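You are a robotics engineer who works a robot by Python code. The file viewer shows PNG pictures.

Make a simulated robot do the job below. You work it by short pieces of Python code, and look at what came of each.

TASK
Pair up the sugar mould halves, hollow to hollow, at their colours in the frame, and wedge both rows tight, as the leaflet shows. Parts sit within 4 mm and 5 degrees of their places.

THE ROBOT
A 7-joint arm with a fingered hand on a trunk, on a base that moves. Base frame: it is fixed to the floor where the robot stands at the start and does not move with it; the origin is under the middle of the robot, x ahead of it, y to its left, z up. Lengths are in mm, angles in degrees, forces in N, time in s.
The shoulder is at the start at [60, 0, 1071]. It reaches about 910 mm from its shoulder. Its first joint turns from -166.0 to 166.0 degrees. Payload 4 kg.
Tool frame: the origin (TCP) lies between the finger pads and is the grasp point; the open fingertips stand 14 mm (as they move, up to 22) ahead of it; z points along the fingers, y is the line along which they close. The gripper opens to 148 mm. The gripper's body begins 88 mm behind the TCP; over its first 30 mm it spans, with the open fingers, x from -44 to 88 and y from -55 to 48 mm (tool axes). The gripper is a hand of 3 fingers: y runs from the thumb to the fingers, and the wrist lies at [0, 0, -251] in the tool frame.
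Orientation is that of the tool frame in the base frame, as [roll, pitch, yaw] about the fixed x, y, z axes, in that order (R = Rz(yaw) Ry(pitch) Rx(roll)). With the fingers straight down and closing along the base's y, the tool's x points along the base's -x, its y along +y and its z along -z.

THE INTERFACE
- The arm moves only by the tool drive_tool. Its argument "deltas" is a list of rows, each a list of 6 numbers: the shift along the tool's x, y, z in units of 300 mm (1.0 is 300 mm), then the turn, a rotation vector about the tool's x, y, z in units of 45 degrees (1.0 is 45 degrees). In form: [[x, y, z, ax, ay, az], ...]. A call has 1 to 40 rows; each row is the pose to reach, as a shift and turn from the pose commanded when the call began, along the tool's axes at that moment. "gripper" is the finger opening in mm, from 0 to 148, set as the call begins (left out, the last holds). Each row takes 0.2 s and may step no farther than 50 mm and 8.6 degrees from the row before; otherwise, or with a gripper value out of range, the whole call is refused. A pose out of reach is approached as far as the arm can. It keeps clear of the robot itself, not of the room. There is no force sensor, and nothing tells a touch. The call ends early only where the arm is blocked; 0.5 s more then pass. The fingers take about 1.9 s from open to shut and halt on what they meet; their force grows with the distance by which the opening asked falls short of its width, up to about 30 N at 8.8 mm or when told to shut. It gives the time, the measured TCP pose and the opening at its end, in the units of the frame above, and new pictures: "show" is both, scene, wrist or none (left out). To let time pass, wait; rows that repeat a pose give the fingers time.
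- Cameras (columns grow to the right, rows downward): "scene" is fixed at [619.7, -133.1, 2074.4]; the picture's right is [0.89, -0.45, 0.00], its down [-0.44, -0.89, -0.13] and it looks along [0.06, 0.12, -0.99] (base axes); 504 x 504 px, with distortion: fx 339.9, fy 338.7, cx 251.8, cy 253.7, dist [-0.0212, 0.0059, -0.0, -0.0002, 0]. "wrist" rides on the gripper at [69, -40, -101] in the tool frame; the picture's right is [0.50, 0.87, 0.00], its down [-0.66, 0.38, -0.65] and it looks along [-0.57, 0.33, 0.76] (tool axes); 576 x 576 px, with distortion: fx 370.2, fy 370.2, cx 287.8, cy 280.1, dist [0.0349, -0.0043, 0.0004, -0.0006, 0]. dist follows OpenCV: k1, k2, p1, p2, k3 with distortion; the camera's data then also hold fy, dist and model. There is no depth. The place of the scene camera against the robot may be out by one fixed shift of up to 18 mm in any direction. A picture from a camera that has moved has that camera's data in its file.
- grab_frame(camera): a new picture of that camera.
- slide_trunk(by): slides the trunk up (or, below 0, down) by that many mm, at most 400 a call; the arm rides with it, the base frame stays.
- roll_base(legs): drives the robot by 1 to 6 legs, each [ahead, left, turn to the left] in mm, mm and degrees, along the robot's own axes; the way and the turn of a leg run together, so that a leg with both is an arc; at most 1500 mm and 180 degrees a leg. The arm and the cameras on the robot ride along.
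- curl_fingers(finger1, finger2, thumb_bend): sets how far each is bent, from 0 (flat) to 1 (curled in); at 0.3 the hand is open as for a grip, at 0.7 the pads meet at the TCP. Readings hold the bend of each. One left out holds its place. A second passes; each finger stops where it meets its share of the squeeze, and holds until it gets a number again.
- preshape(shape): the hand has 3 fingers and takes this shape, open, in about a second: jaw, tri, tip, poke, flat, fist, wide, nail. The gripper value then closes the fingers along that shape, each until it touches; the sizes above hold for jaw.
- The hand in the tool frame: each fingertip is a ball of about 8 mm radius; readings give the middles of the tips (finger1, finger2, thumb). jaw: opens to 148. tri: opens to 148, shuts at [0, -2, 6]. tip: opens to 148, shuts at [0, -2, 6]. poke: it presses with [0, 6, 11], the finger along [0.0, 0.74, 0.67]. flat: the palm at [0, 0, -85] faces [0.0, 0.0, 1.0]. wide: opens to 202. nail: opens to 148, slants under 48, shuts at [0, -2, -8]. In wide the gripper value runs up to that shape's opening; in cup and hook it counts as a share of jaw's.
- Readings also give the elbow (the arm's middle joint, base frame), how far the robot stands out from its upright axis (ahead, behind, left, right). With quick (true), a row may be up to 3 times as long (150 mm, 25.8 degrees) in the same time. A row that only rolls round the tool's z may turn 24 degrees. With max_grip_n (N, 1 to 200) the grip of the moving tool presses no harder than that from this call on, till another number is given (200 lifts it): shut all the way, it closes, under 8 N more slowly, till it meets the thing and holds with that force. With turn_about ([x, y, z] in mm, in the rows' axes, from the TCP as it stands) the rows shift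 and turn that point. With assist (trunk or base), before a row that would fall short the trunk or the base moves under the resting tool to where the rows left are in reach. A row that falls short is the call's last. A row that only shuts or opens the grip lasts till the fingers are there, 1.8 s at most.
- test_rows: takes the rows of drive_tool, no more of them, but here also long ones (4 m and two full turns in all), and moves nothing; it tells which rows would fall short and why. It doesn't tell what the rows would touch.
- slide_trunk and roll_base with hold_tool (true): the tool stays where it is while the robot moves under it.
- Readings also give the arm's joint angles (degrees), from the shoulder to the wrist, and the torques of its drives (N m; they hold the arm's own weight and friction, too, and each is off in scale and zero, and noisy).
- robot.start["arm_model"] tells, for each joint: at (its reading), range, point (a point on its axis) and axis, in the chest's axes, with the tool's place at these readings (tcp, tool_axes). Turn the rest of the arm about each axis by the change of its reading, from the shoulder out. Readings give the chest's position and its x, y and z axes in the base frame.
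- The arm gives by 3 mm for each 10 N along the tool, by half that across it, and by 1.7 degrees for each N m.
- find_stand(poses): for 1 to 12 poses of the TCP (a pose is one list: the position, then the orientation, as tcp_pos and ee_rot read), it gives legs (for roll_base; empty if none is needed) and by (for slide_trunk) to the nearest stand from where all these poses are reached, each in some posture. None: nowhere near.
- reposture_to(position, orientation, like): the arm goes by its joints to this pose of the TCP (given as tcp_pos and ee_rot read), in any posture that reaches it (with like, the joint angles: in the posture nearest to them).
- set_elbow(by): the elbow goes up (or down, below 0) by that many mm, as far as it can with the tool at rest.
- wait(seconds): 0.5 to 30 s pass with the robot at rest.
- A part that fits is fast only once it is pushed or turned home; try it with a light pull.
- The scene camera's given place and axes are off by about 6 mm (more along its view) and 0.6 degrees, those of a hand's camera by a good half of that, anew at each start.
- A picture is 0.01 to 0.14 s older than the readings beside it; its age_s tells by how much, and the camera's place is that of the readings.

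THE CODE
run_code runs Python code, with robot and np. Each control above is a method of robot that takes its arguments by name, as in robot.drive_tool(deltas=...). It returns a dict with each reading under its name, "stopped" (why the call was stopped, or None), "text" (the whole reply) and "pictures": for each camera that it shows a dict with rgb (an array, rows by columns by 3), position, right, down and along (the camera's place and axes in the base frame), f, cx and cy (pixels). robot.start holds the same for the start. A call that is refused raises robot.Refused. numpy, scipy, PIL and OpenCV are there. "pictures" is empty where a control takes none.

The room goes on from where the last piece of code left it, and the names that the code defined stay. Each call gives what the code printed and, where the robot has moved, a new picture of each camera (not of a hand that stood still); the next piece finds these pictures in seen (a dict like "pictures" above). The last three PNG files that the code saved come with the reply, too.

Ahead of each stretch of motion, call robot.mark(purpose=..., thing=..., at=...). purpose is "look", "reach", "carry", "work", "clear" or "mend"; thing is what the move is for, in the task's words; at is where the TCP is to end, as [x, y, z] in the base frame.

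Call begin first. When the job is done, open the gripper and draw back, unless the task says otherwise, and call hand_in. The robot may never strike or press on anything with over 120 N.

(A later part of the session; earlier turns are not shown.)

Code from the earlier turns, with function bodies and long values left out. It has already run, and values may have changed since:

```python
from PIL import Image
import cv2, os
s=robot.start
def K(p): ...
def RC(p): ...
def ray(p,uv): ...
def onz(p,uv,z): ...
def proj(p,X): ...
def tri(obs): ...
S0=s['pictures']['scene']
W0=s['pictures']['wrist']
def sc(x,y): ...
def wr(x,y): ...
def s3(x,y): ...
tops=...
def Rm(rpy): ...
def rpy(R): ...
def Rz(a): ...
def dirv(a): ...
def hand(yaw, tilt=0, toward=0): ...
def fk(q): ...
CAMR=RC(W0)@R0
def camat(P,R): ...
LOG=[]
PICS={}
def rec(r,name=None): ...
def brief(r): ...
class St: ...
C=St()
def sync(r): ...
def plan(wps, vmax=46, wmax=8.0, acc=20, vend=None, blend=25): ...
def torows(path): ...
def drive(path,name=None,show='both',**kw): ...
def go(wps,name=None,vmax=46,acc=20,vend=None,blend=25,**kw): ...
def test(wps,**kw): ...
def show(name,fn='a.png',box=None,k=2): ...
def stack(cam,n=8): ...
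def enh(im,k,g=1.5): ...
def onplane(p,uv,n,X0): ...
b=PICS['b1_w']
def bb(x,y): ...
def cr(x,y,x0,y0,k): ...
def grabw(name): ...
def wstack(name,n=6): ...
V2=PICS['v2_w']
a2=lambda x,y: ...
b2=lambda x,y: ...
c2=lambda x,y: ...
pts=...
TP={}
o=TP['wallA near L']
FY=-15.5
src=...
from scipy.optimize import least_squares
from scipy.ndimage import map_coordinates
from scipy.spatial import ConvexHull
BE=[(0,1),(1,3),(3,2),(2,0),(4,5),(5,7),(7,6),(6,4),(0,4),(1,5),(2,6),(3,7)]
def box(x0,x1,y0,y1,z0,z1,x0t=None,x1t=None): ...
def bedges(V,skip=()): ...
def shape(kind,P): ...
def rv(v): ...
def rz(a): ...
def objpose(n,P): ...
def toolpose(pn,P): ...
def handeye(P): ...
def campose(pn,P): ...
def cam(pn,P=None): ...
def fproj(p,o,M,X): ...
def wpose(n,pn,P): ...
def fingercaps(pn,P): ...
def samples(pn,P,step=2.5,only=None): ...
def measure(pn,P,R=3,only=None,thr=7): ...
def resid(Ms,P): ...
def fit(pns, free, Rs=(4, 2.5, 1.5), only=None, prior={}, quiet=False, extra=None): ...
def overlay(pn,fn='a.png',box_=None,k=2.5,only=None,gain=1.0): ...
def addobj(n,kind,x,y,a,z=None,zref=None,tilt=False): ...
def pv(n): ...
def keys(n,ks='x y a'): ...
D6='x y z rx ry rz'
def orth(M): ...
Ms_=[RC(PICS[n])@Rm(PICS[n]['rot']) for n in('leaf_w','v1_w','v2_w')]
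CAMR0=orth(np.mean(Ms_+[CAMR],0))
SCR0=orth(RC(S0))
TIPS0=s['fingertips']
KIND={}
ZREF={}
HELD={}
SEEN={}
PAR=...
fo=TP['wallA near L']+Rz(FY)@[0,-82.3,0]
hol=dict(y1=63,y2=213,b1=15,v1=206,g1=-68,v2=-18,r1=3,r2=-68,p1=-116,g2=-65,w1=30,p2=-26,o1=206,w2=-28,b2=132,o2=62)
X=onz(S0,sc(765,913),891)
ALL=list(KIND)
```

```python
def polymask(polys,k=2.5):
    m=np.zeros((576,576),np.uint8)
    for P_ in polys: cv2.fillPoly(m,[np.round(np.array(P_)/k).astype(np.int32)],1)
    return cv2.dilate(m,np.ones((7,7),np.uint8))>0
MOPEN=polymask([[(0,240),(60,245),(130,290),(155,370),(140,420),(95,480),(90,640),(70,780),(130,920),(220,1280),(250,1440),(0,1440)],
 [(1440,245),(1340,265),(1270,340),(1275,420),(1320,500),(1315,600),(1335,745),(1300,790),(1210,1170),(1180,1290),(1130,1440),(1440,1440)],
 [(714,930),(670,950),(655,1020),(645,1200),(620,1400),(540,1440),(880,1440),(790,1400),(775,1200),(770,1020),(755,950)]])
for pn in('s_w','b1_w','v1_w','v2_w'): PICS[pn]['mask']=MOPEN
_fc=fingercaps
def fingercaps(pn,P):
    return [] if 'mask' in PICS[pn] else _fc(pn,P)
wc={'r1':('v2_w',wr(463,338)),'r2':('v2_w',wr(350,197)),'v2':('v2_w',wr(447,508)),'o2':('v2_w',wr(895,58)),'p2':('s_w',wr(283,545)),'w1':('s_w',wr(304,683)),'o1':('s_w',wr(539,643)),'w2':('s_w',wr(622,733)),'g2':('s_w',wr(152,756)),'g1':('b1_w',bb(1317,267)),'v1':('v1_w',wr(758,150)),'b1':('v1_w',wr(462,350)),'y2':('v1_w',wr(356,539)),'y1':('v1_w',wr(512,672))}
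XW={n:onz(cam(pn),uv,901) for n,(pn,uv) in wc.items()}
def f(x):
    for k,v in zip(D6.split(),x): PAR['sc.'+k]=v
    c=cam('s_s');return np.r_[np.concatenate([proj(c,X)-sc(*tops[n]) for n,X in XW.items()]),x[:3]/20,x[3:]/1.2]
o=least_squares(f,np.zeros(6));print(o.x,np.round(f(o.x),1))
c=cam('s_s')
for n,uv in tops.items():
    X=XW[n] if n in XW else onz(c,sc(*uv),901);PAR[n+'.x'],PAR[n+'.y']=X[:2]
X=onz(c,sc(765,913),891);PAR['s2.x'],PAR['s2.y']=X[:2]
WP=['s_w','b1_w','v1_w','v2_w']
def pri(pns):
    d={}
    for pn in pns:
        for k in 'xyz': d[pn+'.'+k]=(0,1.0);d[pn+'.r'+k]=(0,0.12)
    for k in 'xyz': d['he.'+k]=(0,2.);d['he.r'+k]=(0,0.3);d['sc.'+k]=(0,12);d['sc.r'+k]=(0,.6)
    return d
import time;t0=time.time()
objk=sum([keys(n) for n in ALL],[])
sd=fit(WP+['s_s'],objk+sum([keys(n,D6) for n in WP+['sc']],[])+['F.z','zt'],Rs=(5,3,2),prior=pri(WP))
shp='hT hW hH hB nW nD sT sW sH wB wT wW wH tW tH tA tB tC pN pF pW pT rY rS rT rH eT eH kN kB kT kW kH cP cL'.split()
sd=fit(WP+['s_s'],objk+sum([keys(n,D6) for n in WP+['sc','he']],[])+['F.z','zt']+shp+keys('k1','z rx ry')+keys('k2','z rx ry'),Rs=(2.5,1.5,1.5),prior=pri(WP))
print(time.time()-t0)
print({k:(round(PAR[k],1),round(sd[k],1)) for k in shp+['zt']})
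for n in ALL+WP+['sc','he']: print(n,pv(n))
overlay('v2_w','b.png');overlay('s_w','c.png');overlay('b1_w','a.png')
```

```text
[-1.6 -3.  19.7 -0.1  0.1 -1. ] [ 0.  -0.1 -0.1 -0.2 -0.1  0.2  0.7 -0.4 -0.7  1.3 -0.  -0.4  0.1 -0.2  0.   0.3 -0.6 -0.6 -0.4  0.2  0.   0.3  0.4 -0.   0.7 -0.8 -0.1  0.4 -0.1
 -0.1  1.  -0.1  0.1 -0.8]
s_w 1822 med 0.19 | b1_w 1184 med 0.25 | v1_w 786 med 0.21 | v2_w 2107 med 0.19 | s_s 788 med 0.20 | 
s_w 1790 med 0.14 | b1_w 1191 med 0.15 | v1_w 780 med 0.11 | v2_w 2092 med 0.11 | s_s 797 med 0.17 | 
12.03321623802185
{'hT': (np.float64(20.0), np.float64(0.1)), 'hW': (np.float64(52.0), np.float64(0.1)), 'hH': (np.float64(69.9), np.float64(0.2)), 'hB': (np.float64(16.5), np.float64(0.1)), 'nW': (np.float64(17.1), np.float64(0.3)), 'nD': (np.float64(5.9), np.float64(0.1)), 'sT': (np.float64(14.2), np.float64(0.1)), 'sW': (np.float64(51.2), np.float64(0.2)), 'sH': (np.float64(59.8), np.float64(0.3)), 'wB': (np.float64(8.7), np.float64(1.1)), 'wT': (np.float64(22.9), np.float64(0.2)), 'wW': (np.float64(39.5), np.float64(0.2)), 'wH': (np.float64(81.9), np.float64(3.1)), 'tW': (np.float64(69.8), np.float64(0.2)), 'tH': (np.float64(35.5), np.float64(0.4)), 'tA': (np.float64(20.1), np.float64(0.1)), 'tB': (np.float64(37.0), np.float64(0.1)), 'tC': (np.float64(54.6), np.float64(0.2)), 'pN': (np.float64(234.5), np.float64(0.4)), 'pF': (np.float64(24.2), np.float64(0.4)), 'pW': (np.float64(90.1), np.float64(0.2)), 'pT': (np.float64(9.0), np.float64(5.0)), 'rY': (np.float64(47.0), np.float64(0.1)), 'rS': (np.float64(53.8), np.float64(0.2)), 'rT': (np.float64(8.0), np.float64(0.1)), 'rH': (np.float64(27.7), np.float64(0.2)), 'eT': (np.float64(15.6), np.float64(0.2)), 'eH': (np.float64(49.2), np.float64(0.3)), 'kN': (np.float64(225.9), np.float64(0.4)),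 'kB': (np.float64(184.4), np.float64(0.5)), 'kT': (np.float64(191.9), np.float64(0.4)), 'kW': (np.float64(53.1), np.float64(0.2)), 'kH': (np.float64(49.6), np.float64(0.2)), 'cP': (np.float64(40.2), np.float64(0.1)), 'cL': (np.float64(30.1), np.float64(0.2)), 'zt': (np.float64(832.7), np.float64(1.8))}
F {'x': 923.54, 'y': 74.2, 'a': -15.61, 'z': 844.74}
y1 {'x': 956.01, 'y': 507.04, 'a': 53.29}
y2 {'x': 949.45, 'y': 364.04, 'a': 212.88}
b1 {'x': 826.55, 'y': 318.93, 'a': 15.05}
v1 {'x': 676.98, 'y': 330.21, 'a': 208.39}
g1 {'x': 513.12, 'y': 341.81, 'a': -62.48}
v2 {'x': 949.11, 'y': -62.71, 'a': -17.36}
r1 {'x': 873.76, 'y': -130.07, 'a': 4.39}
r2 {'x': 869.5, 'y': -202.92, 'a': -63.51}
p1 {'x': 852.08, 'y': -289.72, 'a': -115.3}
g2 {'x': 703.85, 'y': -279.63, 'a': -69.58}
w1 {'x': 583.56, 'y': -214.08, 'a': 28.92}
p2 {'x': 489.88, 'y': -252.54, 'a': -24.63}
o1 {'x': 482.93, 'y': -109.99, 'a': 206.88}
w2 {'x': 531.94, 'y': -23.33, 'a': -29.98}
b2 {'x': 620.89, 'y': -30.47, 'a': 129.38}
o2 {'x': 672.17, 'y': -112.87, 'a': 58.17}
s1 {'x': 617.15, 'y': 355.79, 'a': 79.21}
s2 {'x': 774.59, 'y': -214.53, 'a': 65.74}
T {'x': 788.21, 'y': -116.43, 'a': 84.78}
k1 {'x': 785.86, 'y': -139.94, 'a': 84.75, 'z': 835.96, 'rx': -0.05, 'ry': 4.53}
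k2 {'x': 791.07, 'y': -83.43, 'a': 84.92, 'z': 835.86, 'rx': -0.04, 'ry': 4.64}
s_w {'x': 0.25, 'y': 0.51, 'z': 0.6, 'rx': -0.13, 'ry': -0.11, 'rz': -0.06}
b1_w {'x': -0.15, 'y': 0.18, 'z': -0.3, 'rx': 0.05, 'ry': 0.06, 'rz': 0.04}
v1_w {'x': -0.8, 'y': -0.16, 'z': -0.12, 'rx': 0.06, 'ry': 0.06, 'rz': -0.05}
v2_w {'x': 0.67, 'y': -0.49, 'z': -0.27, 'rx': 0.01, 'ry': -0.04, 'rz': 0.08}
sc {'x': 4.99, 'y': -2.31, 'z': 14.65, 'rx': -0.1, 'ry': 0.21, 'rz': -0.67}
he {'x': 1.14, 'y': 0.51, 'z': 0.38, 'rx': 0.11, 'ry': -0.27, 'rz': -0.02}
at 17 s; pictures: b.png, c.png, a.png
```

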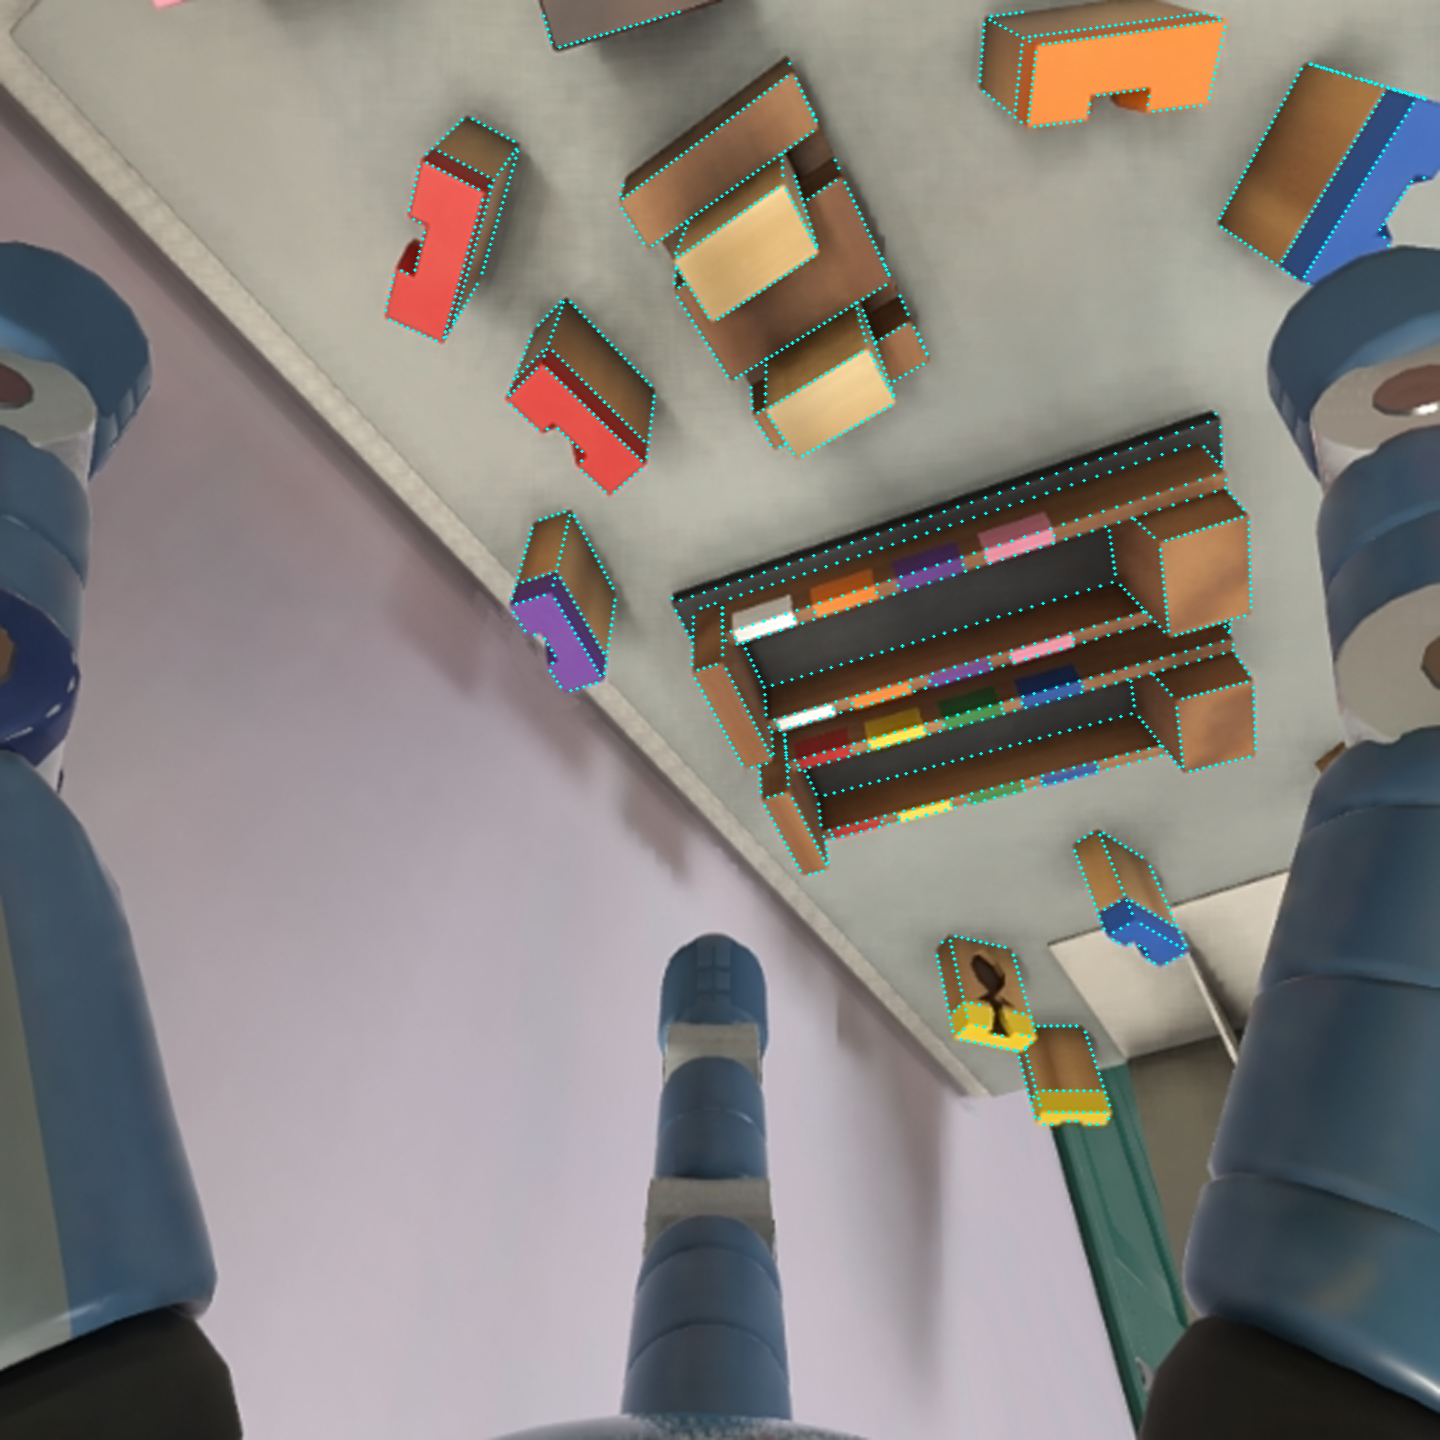

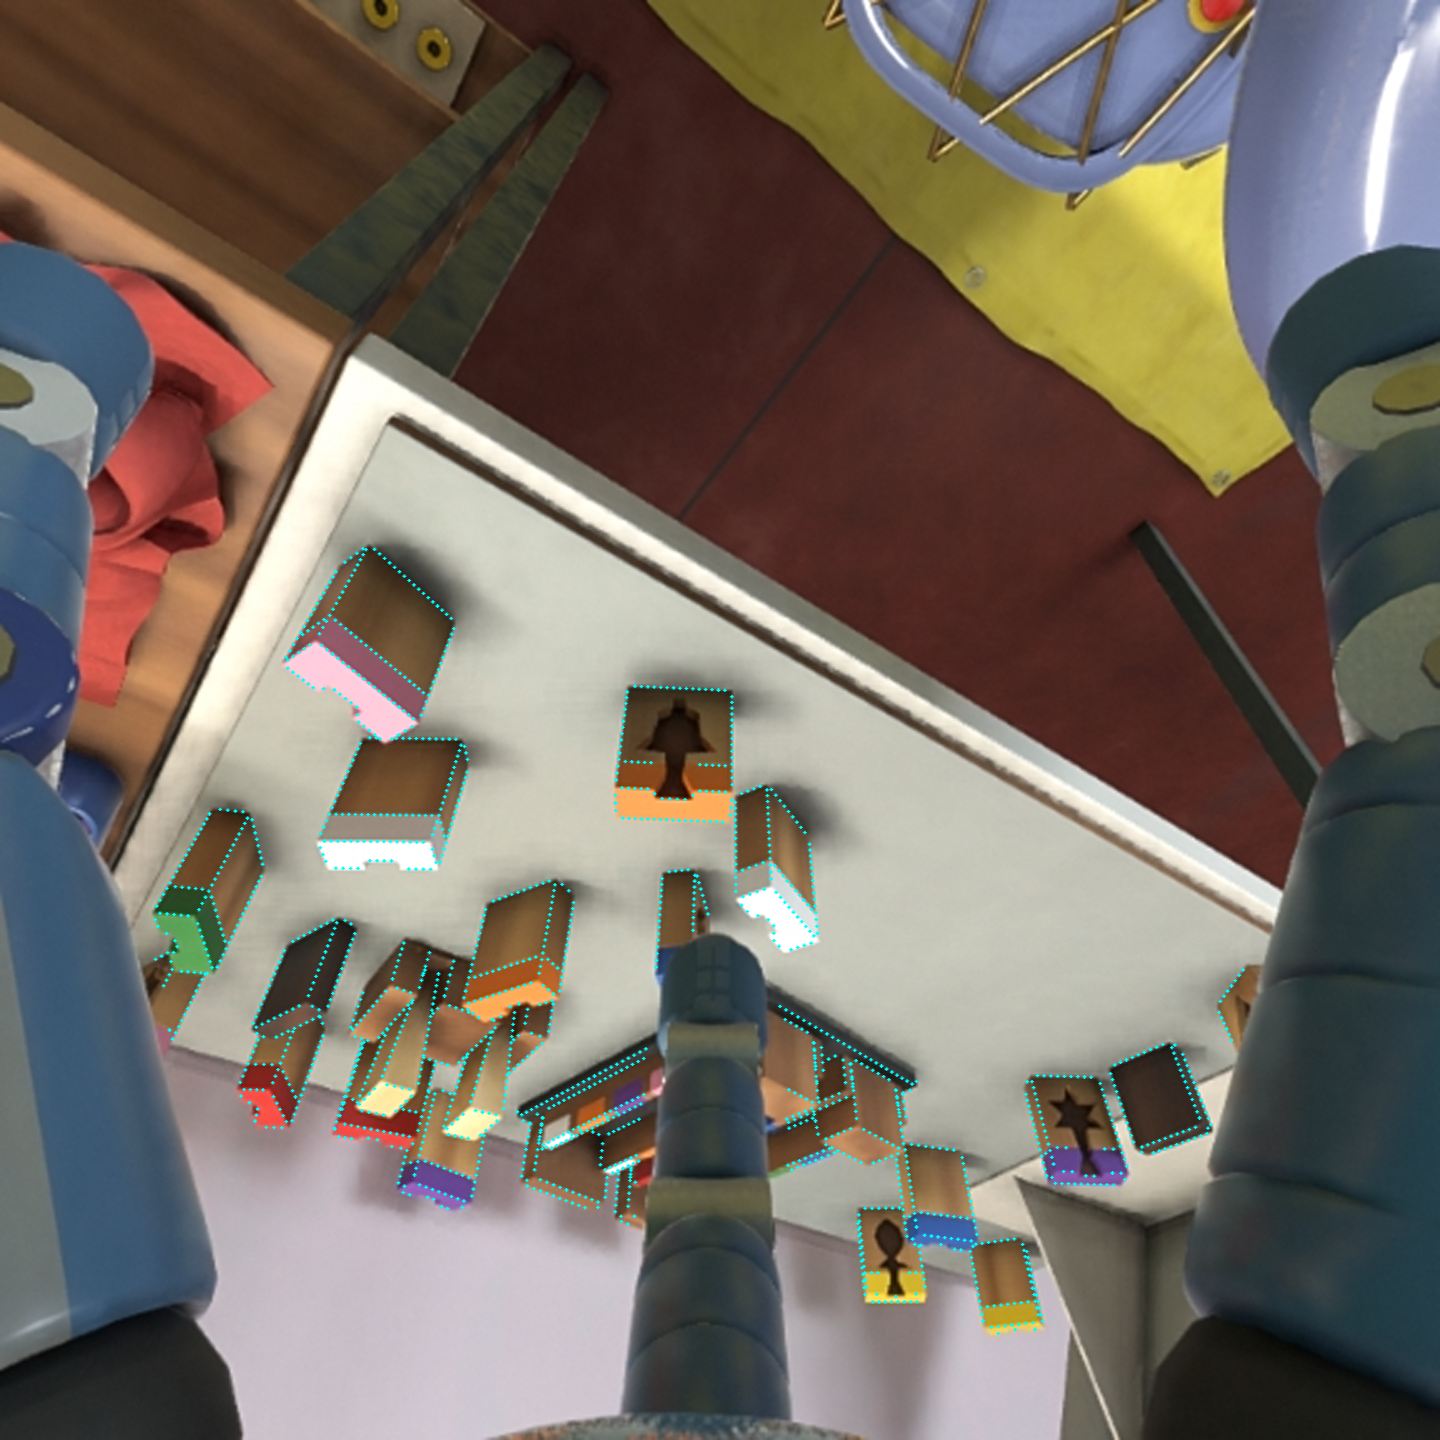

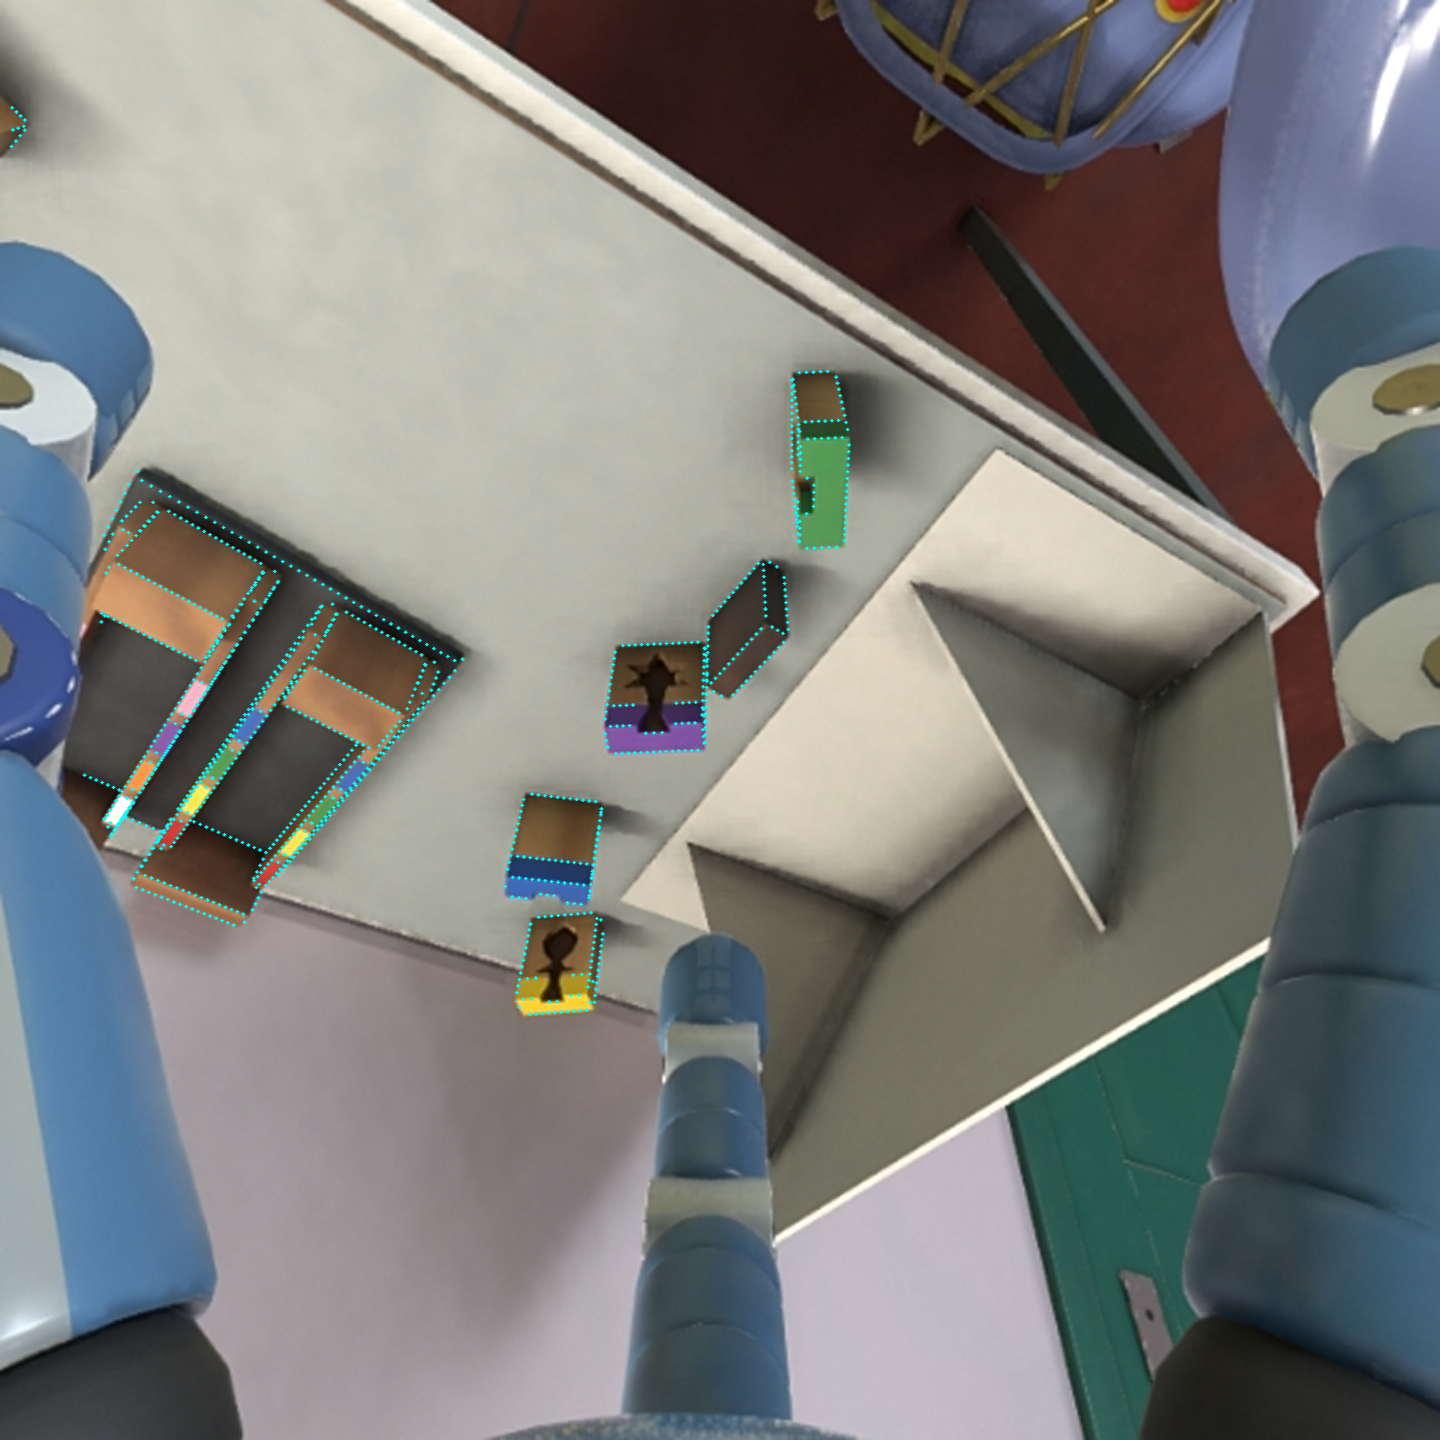

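```python
def grasp(n,thumb,tilt=0,depth=11,w=52,h=70,tipz=14,gy=19.6):
    # pinch line along tool x; 'thumb' = azimuth of the thumb's side
    R=hand(thumb-90,tilt,thumb+180);c=np.array([PAR[n+'.x'],PAR[n+'.y'],PAR['zt']+h-depth])
    return c-R@np.array([0,gy,tipz]),R
def slot(row,x,z=0): 
    return np.array([PAR['F.x'],PAR['F.y'],PAR['F.z']+z])+rz(PAR['F.a'])@np.array([x,row*PAR['rY'],0])
UP=np.array([0,0,1.])
C.P=C.P+[PAR['v2_w.'+k] for k in 'xyz']
Pg,Rg=grasp('r2',PAR['r2.a'])
print(Pg,rpy(Rg))
Rp=hand(PAR['F.a']+90);Pp=slot(1,-10,59)-Rp@[0,19.6,14]
test([(Pg+60*UP,Rg),(Pg,Rg),(Pg+95*UP,Rg),(Pp+70*UP,Rp),(Pp,Rp)],blend=1)
robot.mark(purpose='reach',thing='red mould half',at=Pg.round().tolist())
r=go([(Pg+[-10,5,90],Rg),(Pg+40*UP,Rg)],'r2a',gripper=78);print(r['fingertips'],r['bend'])
show('r2a_w')
```

```text
[ 878.2 -220.5  905.7] [-180.     0.  -153.5]
every row is in reach
fingertips at the last pose, as now bent (base frame): [[966.0, 185.0, 913.0], [928.0, 49.0, 913.0], [828.0, 150.0, 913.0]]
t 18.7 tcp [880.7, -220.3, 946.4] err [2.5 0.2 0.7] [-0.22, 0.22, 0.42] open 76.8 q [28.4, 73.3, 42.5, 32.9, -41.1, 81.9, -129.0] chest [222.4, 40.8, 1144.4]
[[40.0, 23.6, 5.5], [-39.8, 23.3, 6.1], [-0.3, -46.3, 5.6]] [0.49, 0.49, 0.49]
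at 19 s; pictures: scene, wrist, a.png
```

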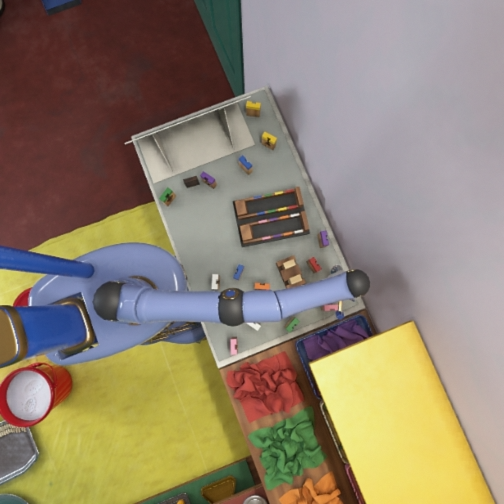

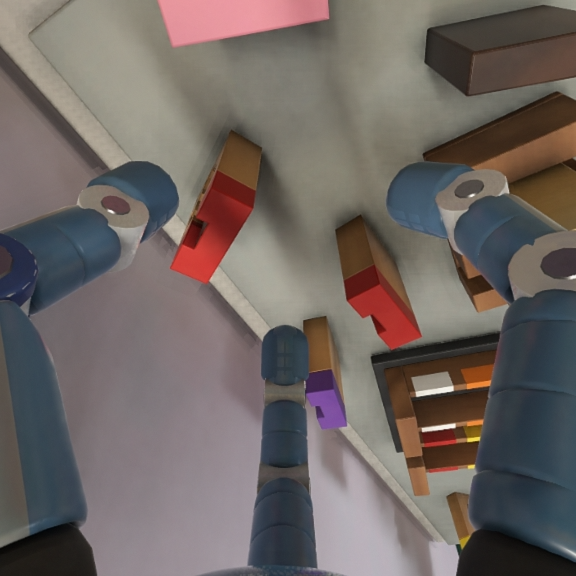

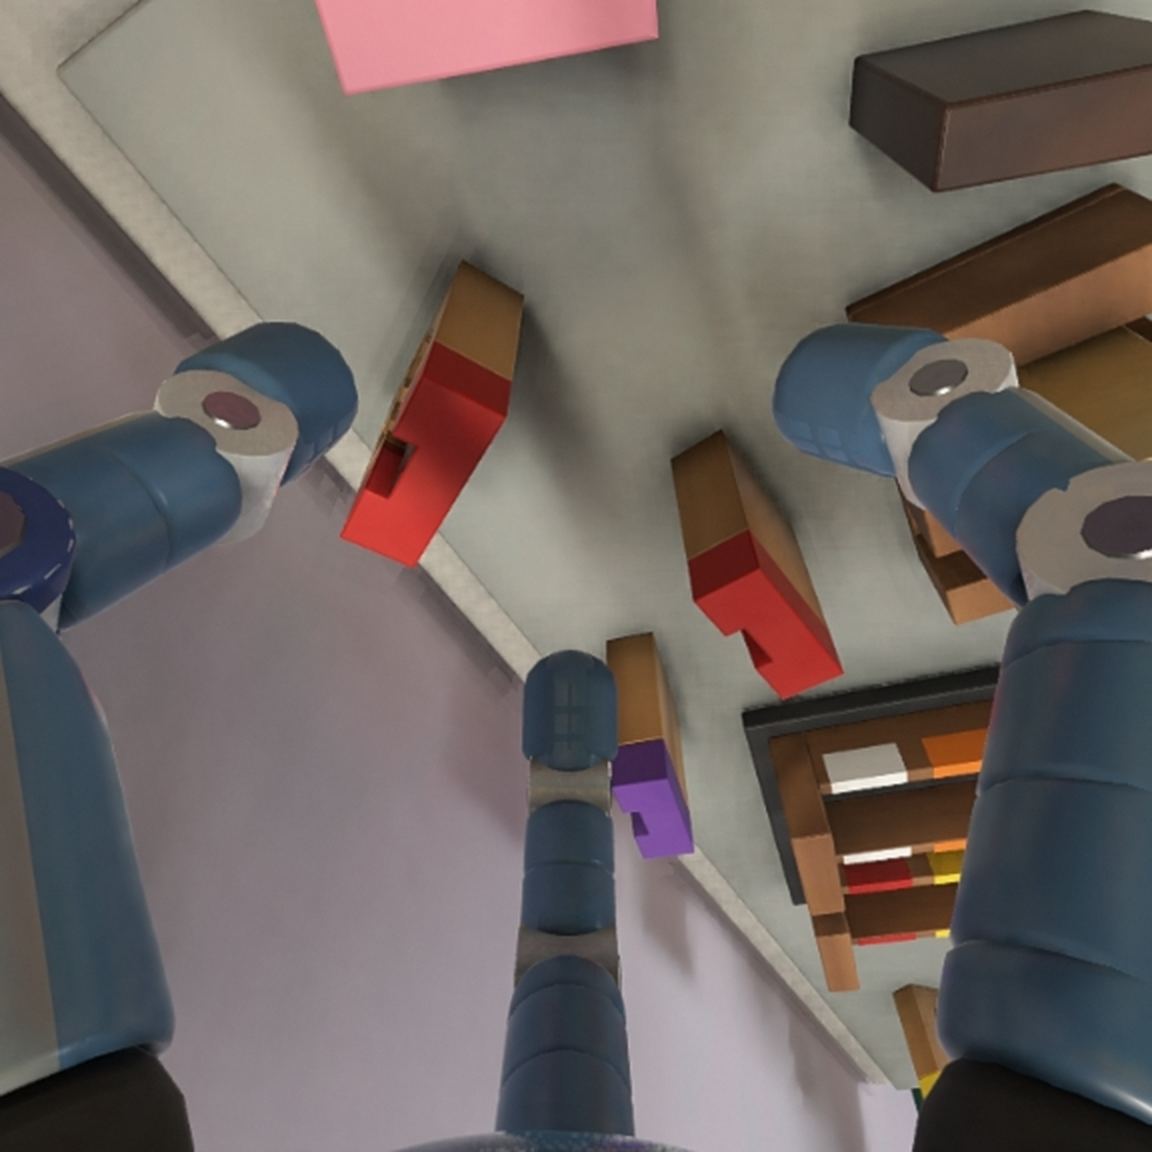

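```python
PICS['r2a_w']['tips']=r['fingertips']
M78=polymask([[(0,465),(60,435),(155,410),(165,375),(225,335),(290,318),(345,350),(360,400),(340,440),(285,485),(265,535),(220,548),(62,632),(105,710),(175,1020),(200,1152),(0,1152)],
 [(1152,455),(1020,385),(1015,345),(945,335),(850,320),(795,340),(772,400),(785,445),(890,480),(925,530),(1022,605),(1000,650),(940,970),(938,1040),(905,1152),(1152,1152)],
 [(570,647),(535,660),(520,700),(520,900),(495,1135),(420,1152),(720,1152),(635,1130),(620,900),(620,700),(605,660)]],k=2)
PICS['r2a_w']['mask']=M78;SEEN['r2a_w']=list(ALL)
fit(['r2a_w'],keys('r2a_w',D6),Rs=(8,5,3),prior={k:(0,v[1]*3) for k,v in pri(['r2a_w']).items()},only=['r1','r2','v2','F','T','s2']);print(pv('r2a_w'))
fit(['r2a_w'],keys('p1'),Rs=(10,6,3),only=['p1'])
WP.append('r2a_w')
sd=fit(WP+['s_s'],objk+sum([keys(n,D6) for n in WP+['sc','he']],[])+['F.z','zt']+shp+keys('k1','z rx ry')+keys('k2','z rx ry'),Rs=(2.5,1.5),prior=pri(WP))
for n in ['r2','p1','F']+WP+['he']: print(n,pv(n))
print(PAR['zt'],[round(sd[k],2) for k in keys('he',D6)])
def tipcirc(tip,rad=8):
    t,M=handeye(PAR);d=np.array(tip)-t;L=np.linalg.norm(d);d/=L;e1=np.cross(d,[0,0,1]);e1/=np.linalg.norm(e1);e2=np.cross(d,e1)
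    a=np.linspace(0,2*np.pi,60);k=rad/np.sqrt(L*L-rad*rad)
    return fproj(W0,t,M,t+d+k*(np.cos(a)[:,None]*e1+np.sin(a)[:,None]*e2))[0]
def tipview(pn,fn='a.png',k=7,hw=40):
    im=PICS[pn]['rgb'];out=[]
    for tip in PICS[pn].get('tips',TIPS0):
        c=tipcirc(tip);m=np.clip(c.mean(0).round().astype(int)-hw,0,576-2*hw)
        a=cv2.resize(np.ascontiguousarray(im[m[1]:m[1]+2*hw,m[0]:m[0]+2*hw]),None,fx=k,fy=k,interpolation=cv2.INTER_CUBIC)
        for q in (c-m+.5)*k-.5: cv2.circle(a,(int(q[0]*8),int(q[1]*8)),10,(255,255,0),-1,cv2.LINE_AA,3)
        out.append(a)
    Image.fromarray(np.hstack(out)).save(fn)
tipview('r2a_w');tipview('v2_w','b.png',k=5,hw=55);overlay('r2a_w','c.png')
```

```text
r2a_w 923 med 0.25 | 
{'x': -0.47, 'y': -2.09, 'z': 0.06, 'rx': 0.09, 'ry': 0.0, 'rz': 0.0}
r2a_w 64 med 0.08 | 
s_w 1783 med 0.14 | b1_w 1194 med 0.16 | v1_w 781 med 0.13 | v2_w 2095 med 0.11 | r2a_w 1009 med 0.12 | s_s 799 med 0.17 | 
r2 {'x': 869.19, 'y': -201.9, 'a': -63.44}
p1 {'x': 852.78, 'y': -288.27, 'a': -114.37}
F {'x': 922.77, 'y': 75.05, 'a': -15.56, 'z': 844.84}
s_w {'x': 0.66, 'y': 0.61, 'z': 0.55, 'rx': -0.14, 'ry': -0.11, 'rz': -0.06}
b1_w {'x': -0.3, 'y': 0.11, 'z': -0.43, 'rx': 0.03, 'ry': 0.06, 'rz': 0.03}
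v1_w {'x': -0.93, 'y': 0.22, 'z': -0.16, 'rx': 0.03, 'ry': 0.1, 'rz': -0.04}
v2_w {'x': 0.86, 'y': 0.2, 'z': -0.21, 'rx': -0.01, 'ry': -0.03, 'rz': 0.09}
r2a_w {'x': -0.33, 'y': -1.14, 'z': 0.15, 'rx': 0.07, 'ry': -0.04, 'rz': -0.02}
he {'x': 1.45, 'y': 0.94, 'z': 0.42, 'rx': 0.11, 'ry': -0.27, 'rz': -0.07}
832.8773003312851 [np.float64(1.0), np.float64(1.01), np.float64(1.67), np.float64(0.06), np.float64(0.06), np.float64(0.09)]
at 19 s; pictures: a.png, b.png, c.png
```

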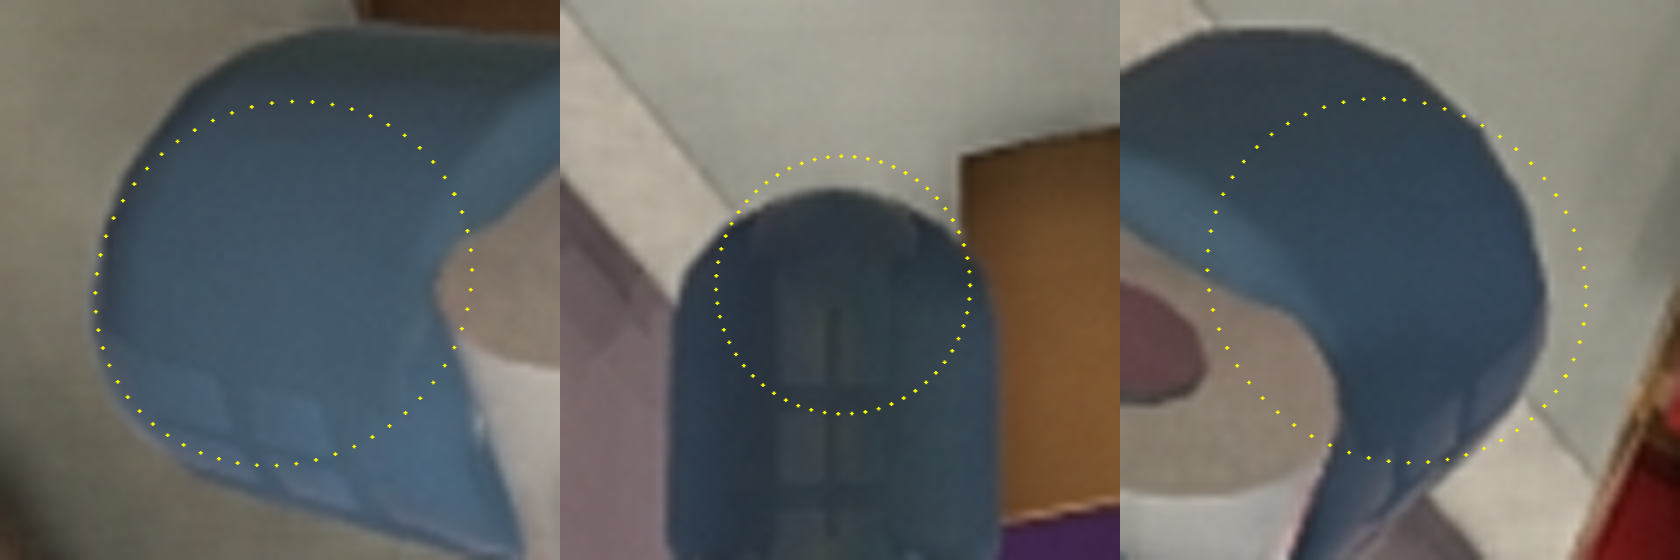

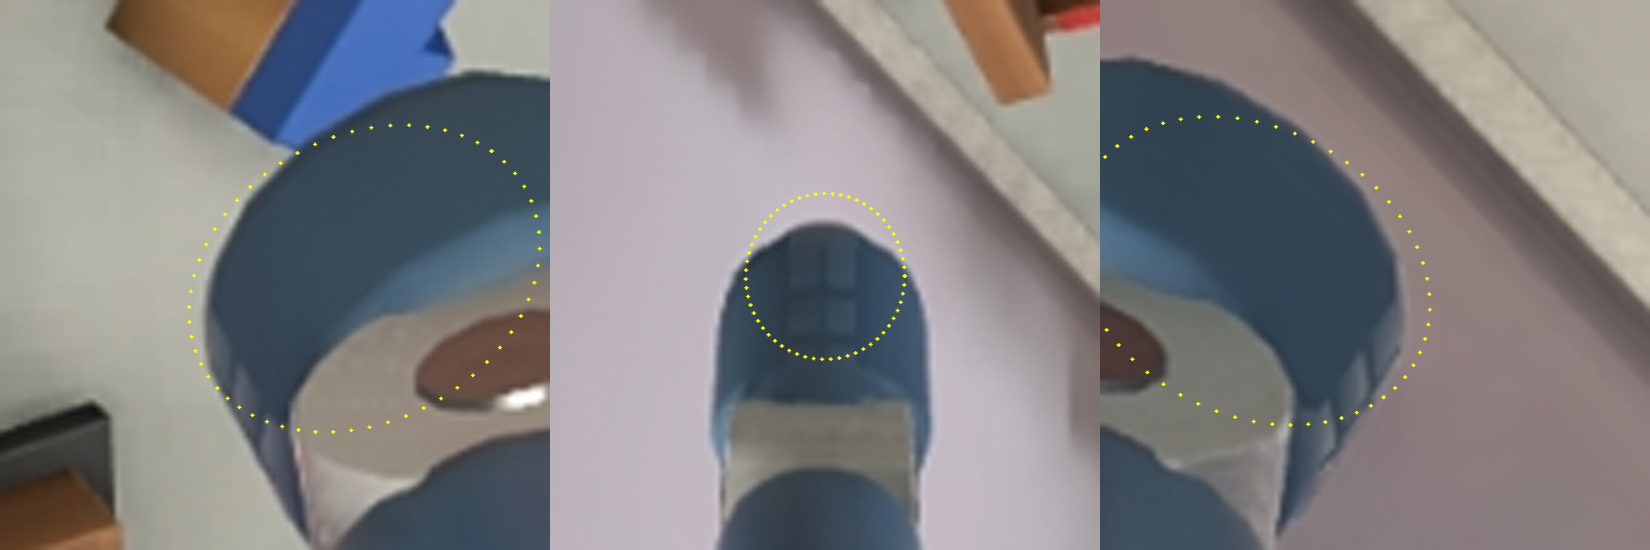

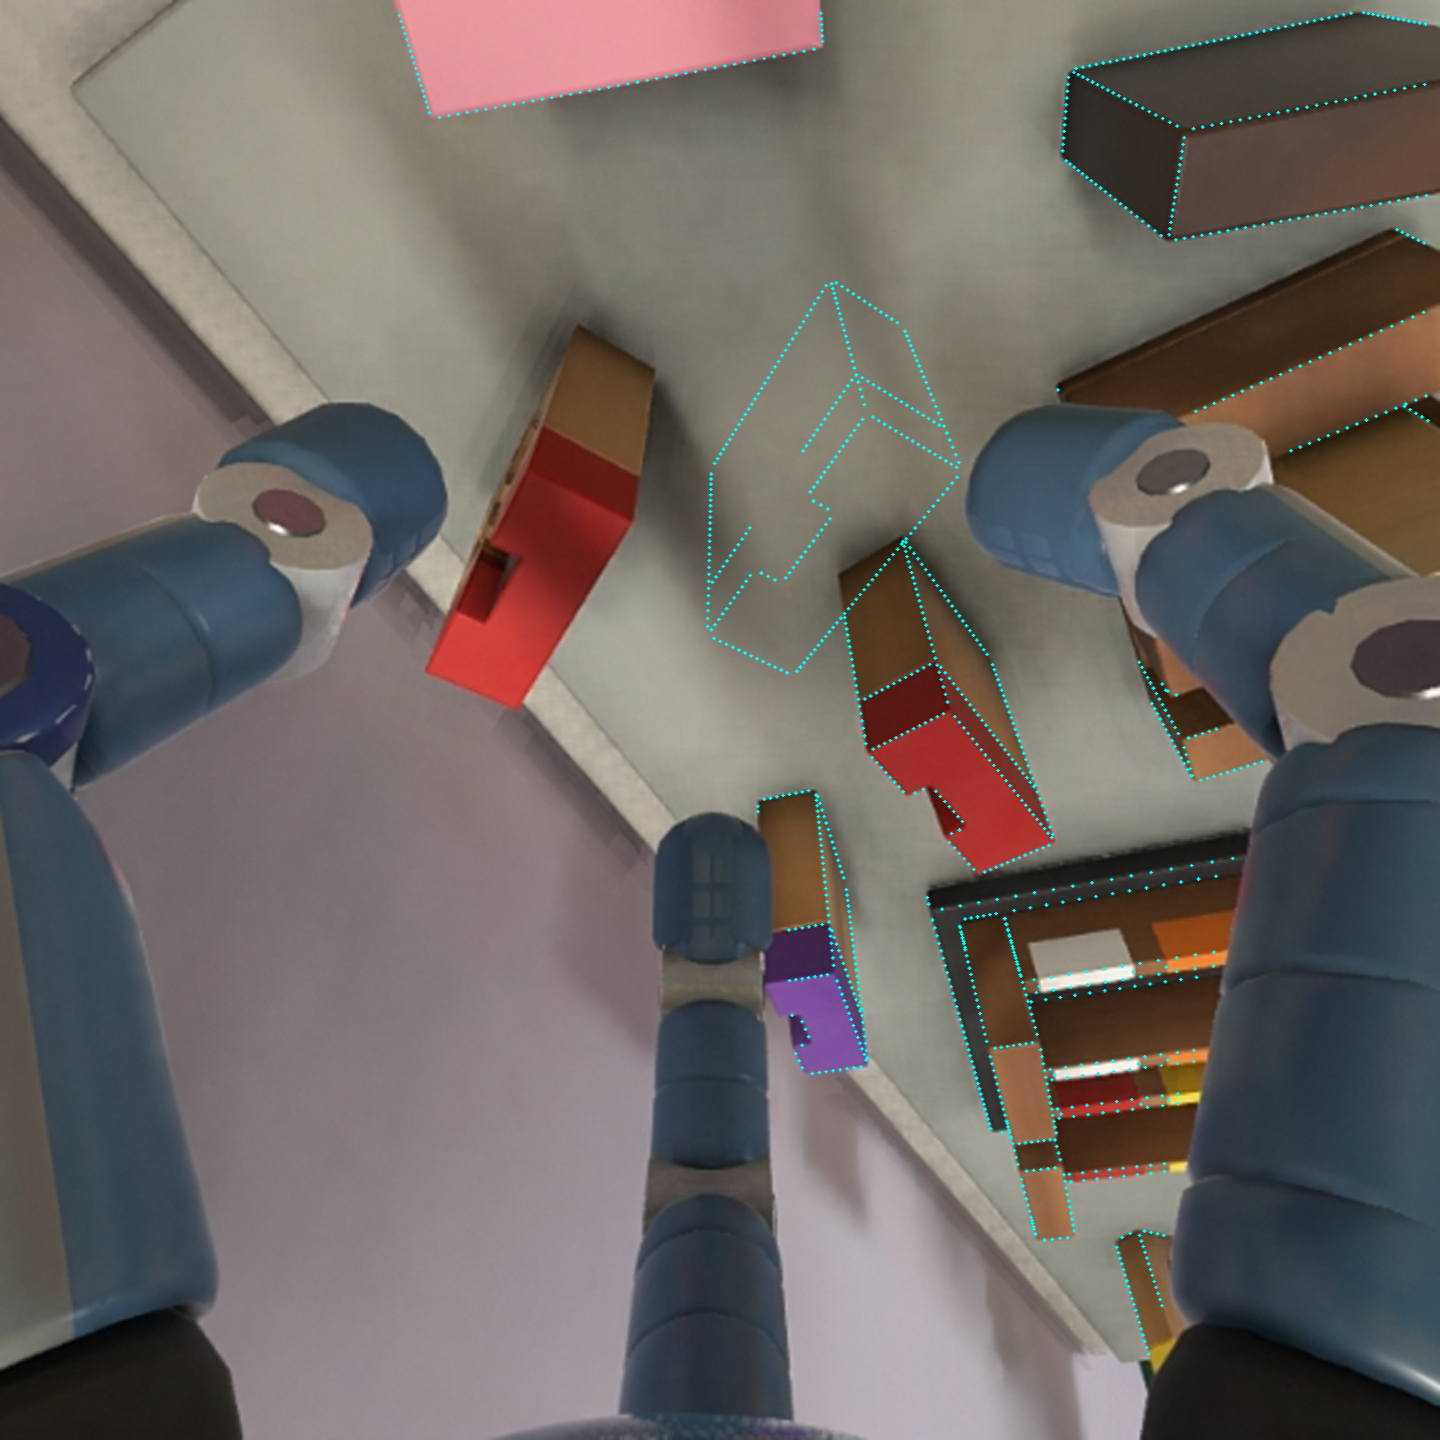

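```python
c=cam('r2a_w');k=lambda x,y: cr(x,y,0,0,2.5)
q=np.array([onz(c,k(*uv),PAR['zt']+70) for uv in[(634,516),(533,468),(427,671),(519,708)]]);print(q,q.mean(0))
print(onz(c,k(579,325),PAR['zt']),onz(c,k(655,370),PAR['zt']))
addobj('r2n','half',*q.mean(0)[:2],-63.5,zref='zt')
SEEN['r2a_w']=[n for n in ALL if n!='r2']+['r2n']
fit(['r2a_w'],keys('r2n'),Rs=(6,3,1.5),only=['r2n']);print(pv('r2n'))
g=robot.grab_frame(camera='wrist')['pictures']['wrist'];print(np.abs(g['rgb'].astype(int)-PICS['r2a_w']['rgb']).mean())
overlay('r2a_w','a.png',(100,80,400,380),4)
SEEN['r2a_s']=SEEN['r2a_w'];overlay('r2a_s','b.png',(140,85,380,370),5)
Image.fromarray(g['rgb']).save('c.png')
```

```text
[[ 893.2 -227.8  902.9]
 [ 902.1 -244.4  902.9]
 [ 948.9 -222.1  902.9]
 [ 940.  -204.7  902.9]] [ 921.1 -224.8  902.9]
[ 902.7 -244.5  832.9] [ 894.2 -226.9  832.9]
r2a_w 257 med 0.14 | 
{'x': 921.84, 'y': -224.68, 'a': -64.05}
6.906994478202161
at 19 s; pictures: a.png, b.png, c.png
```

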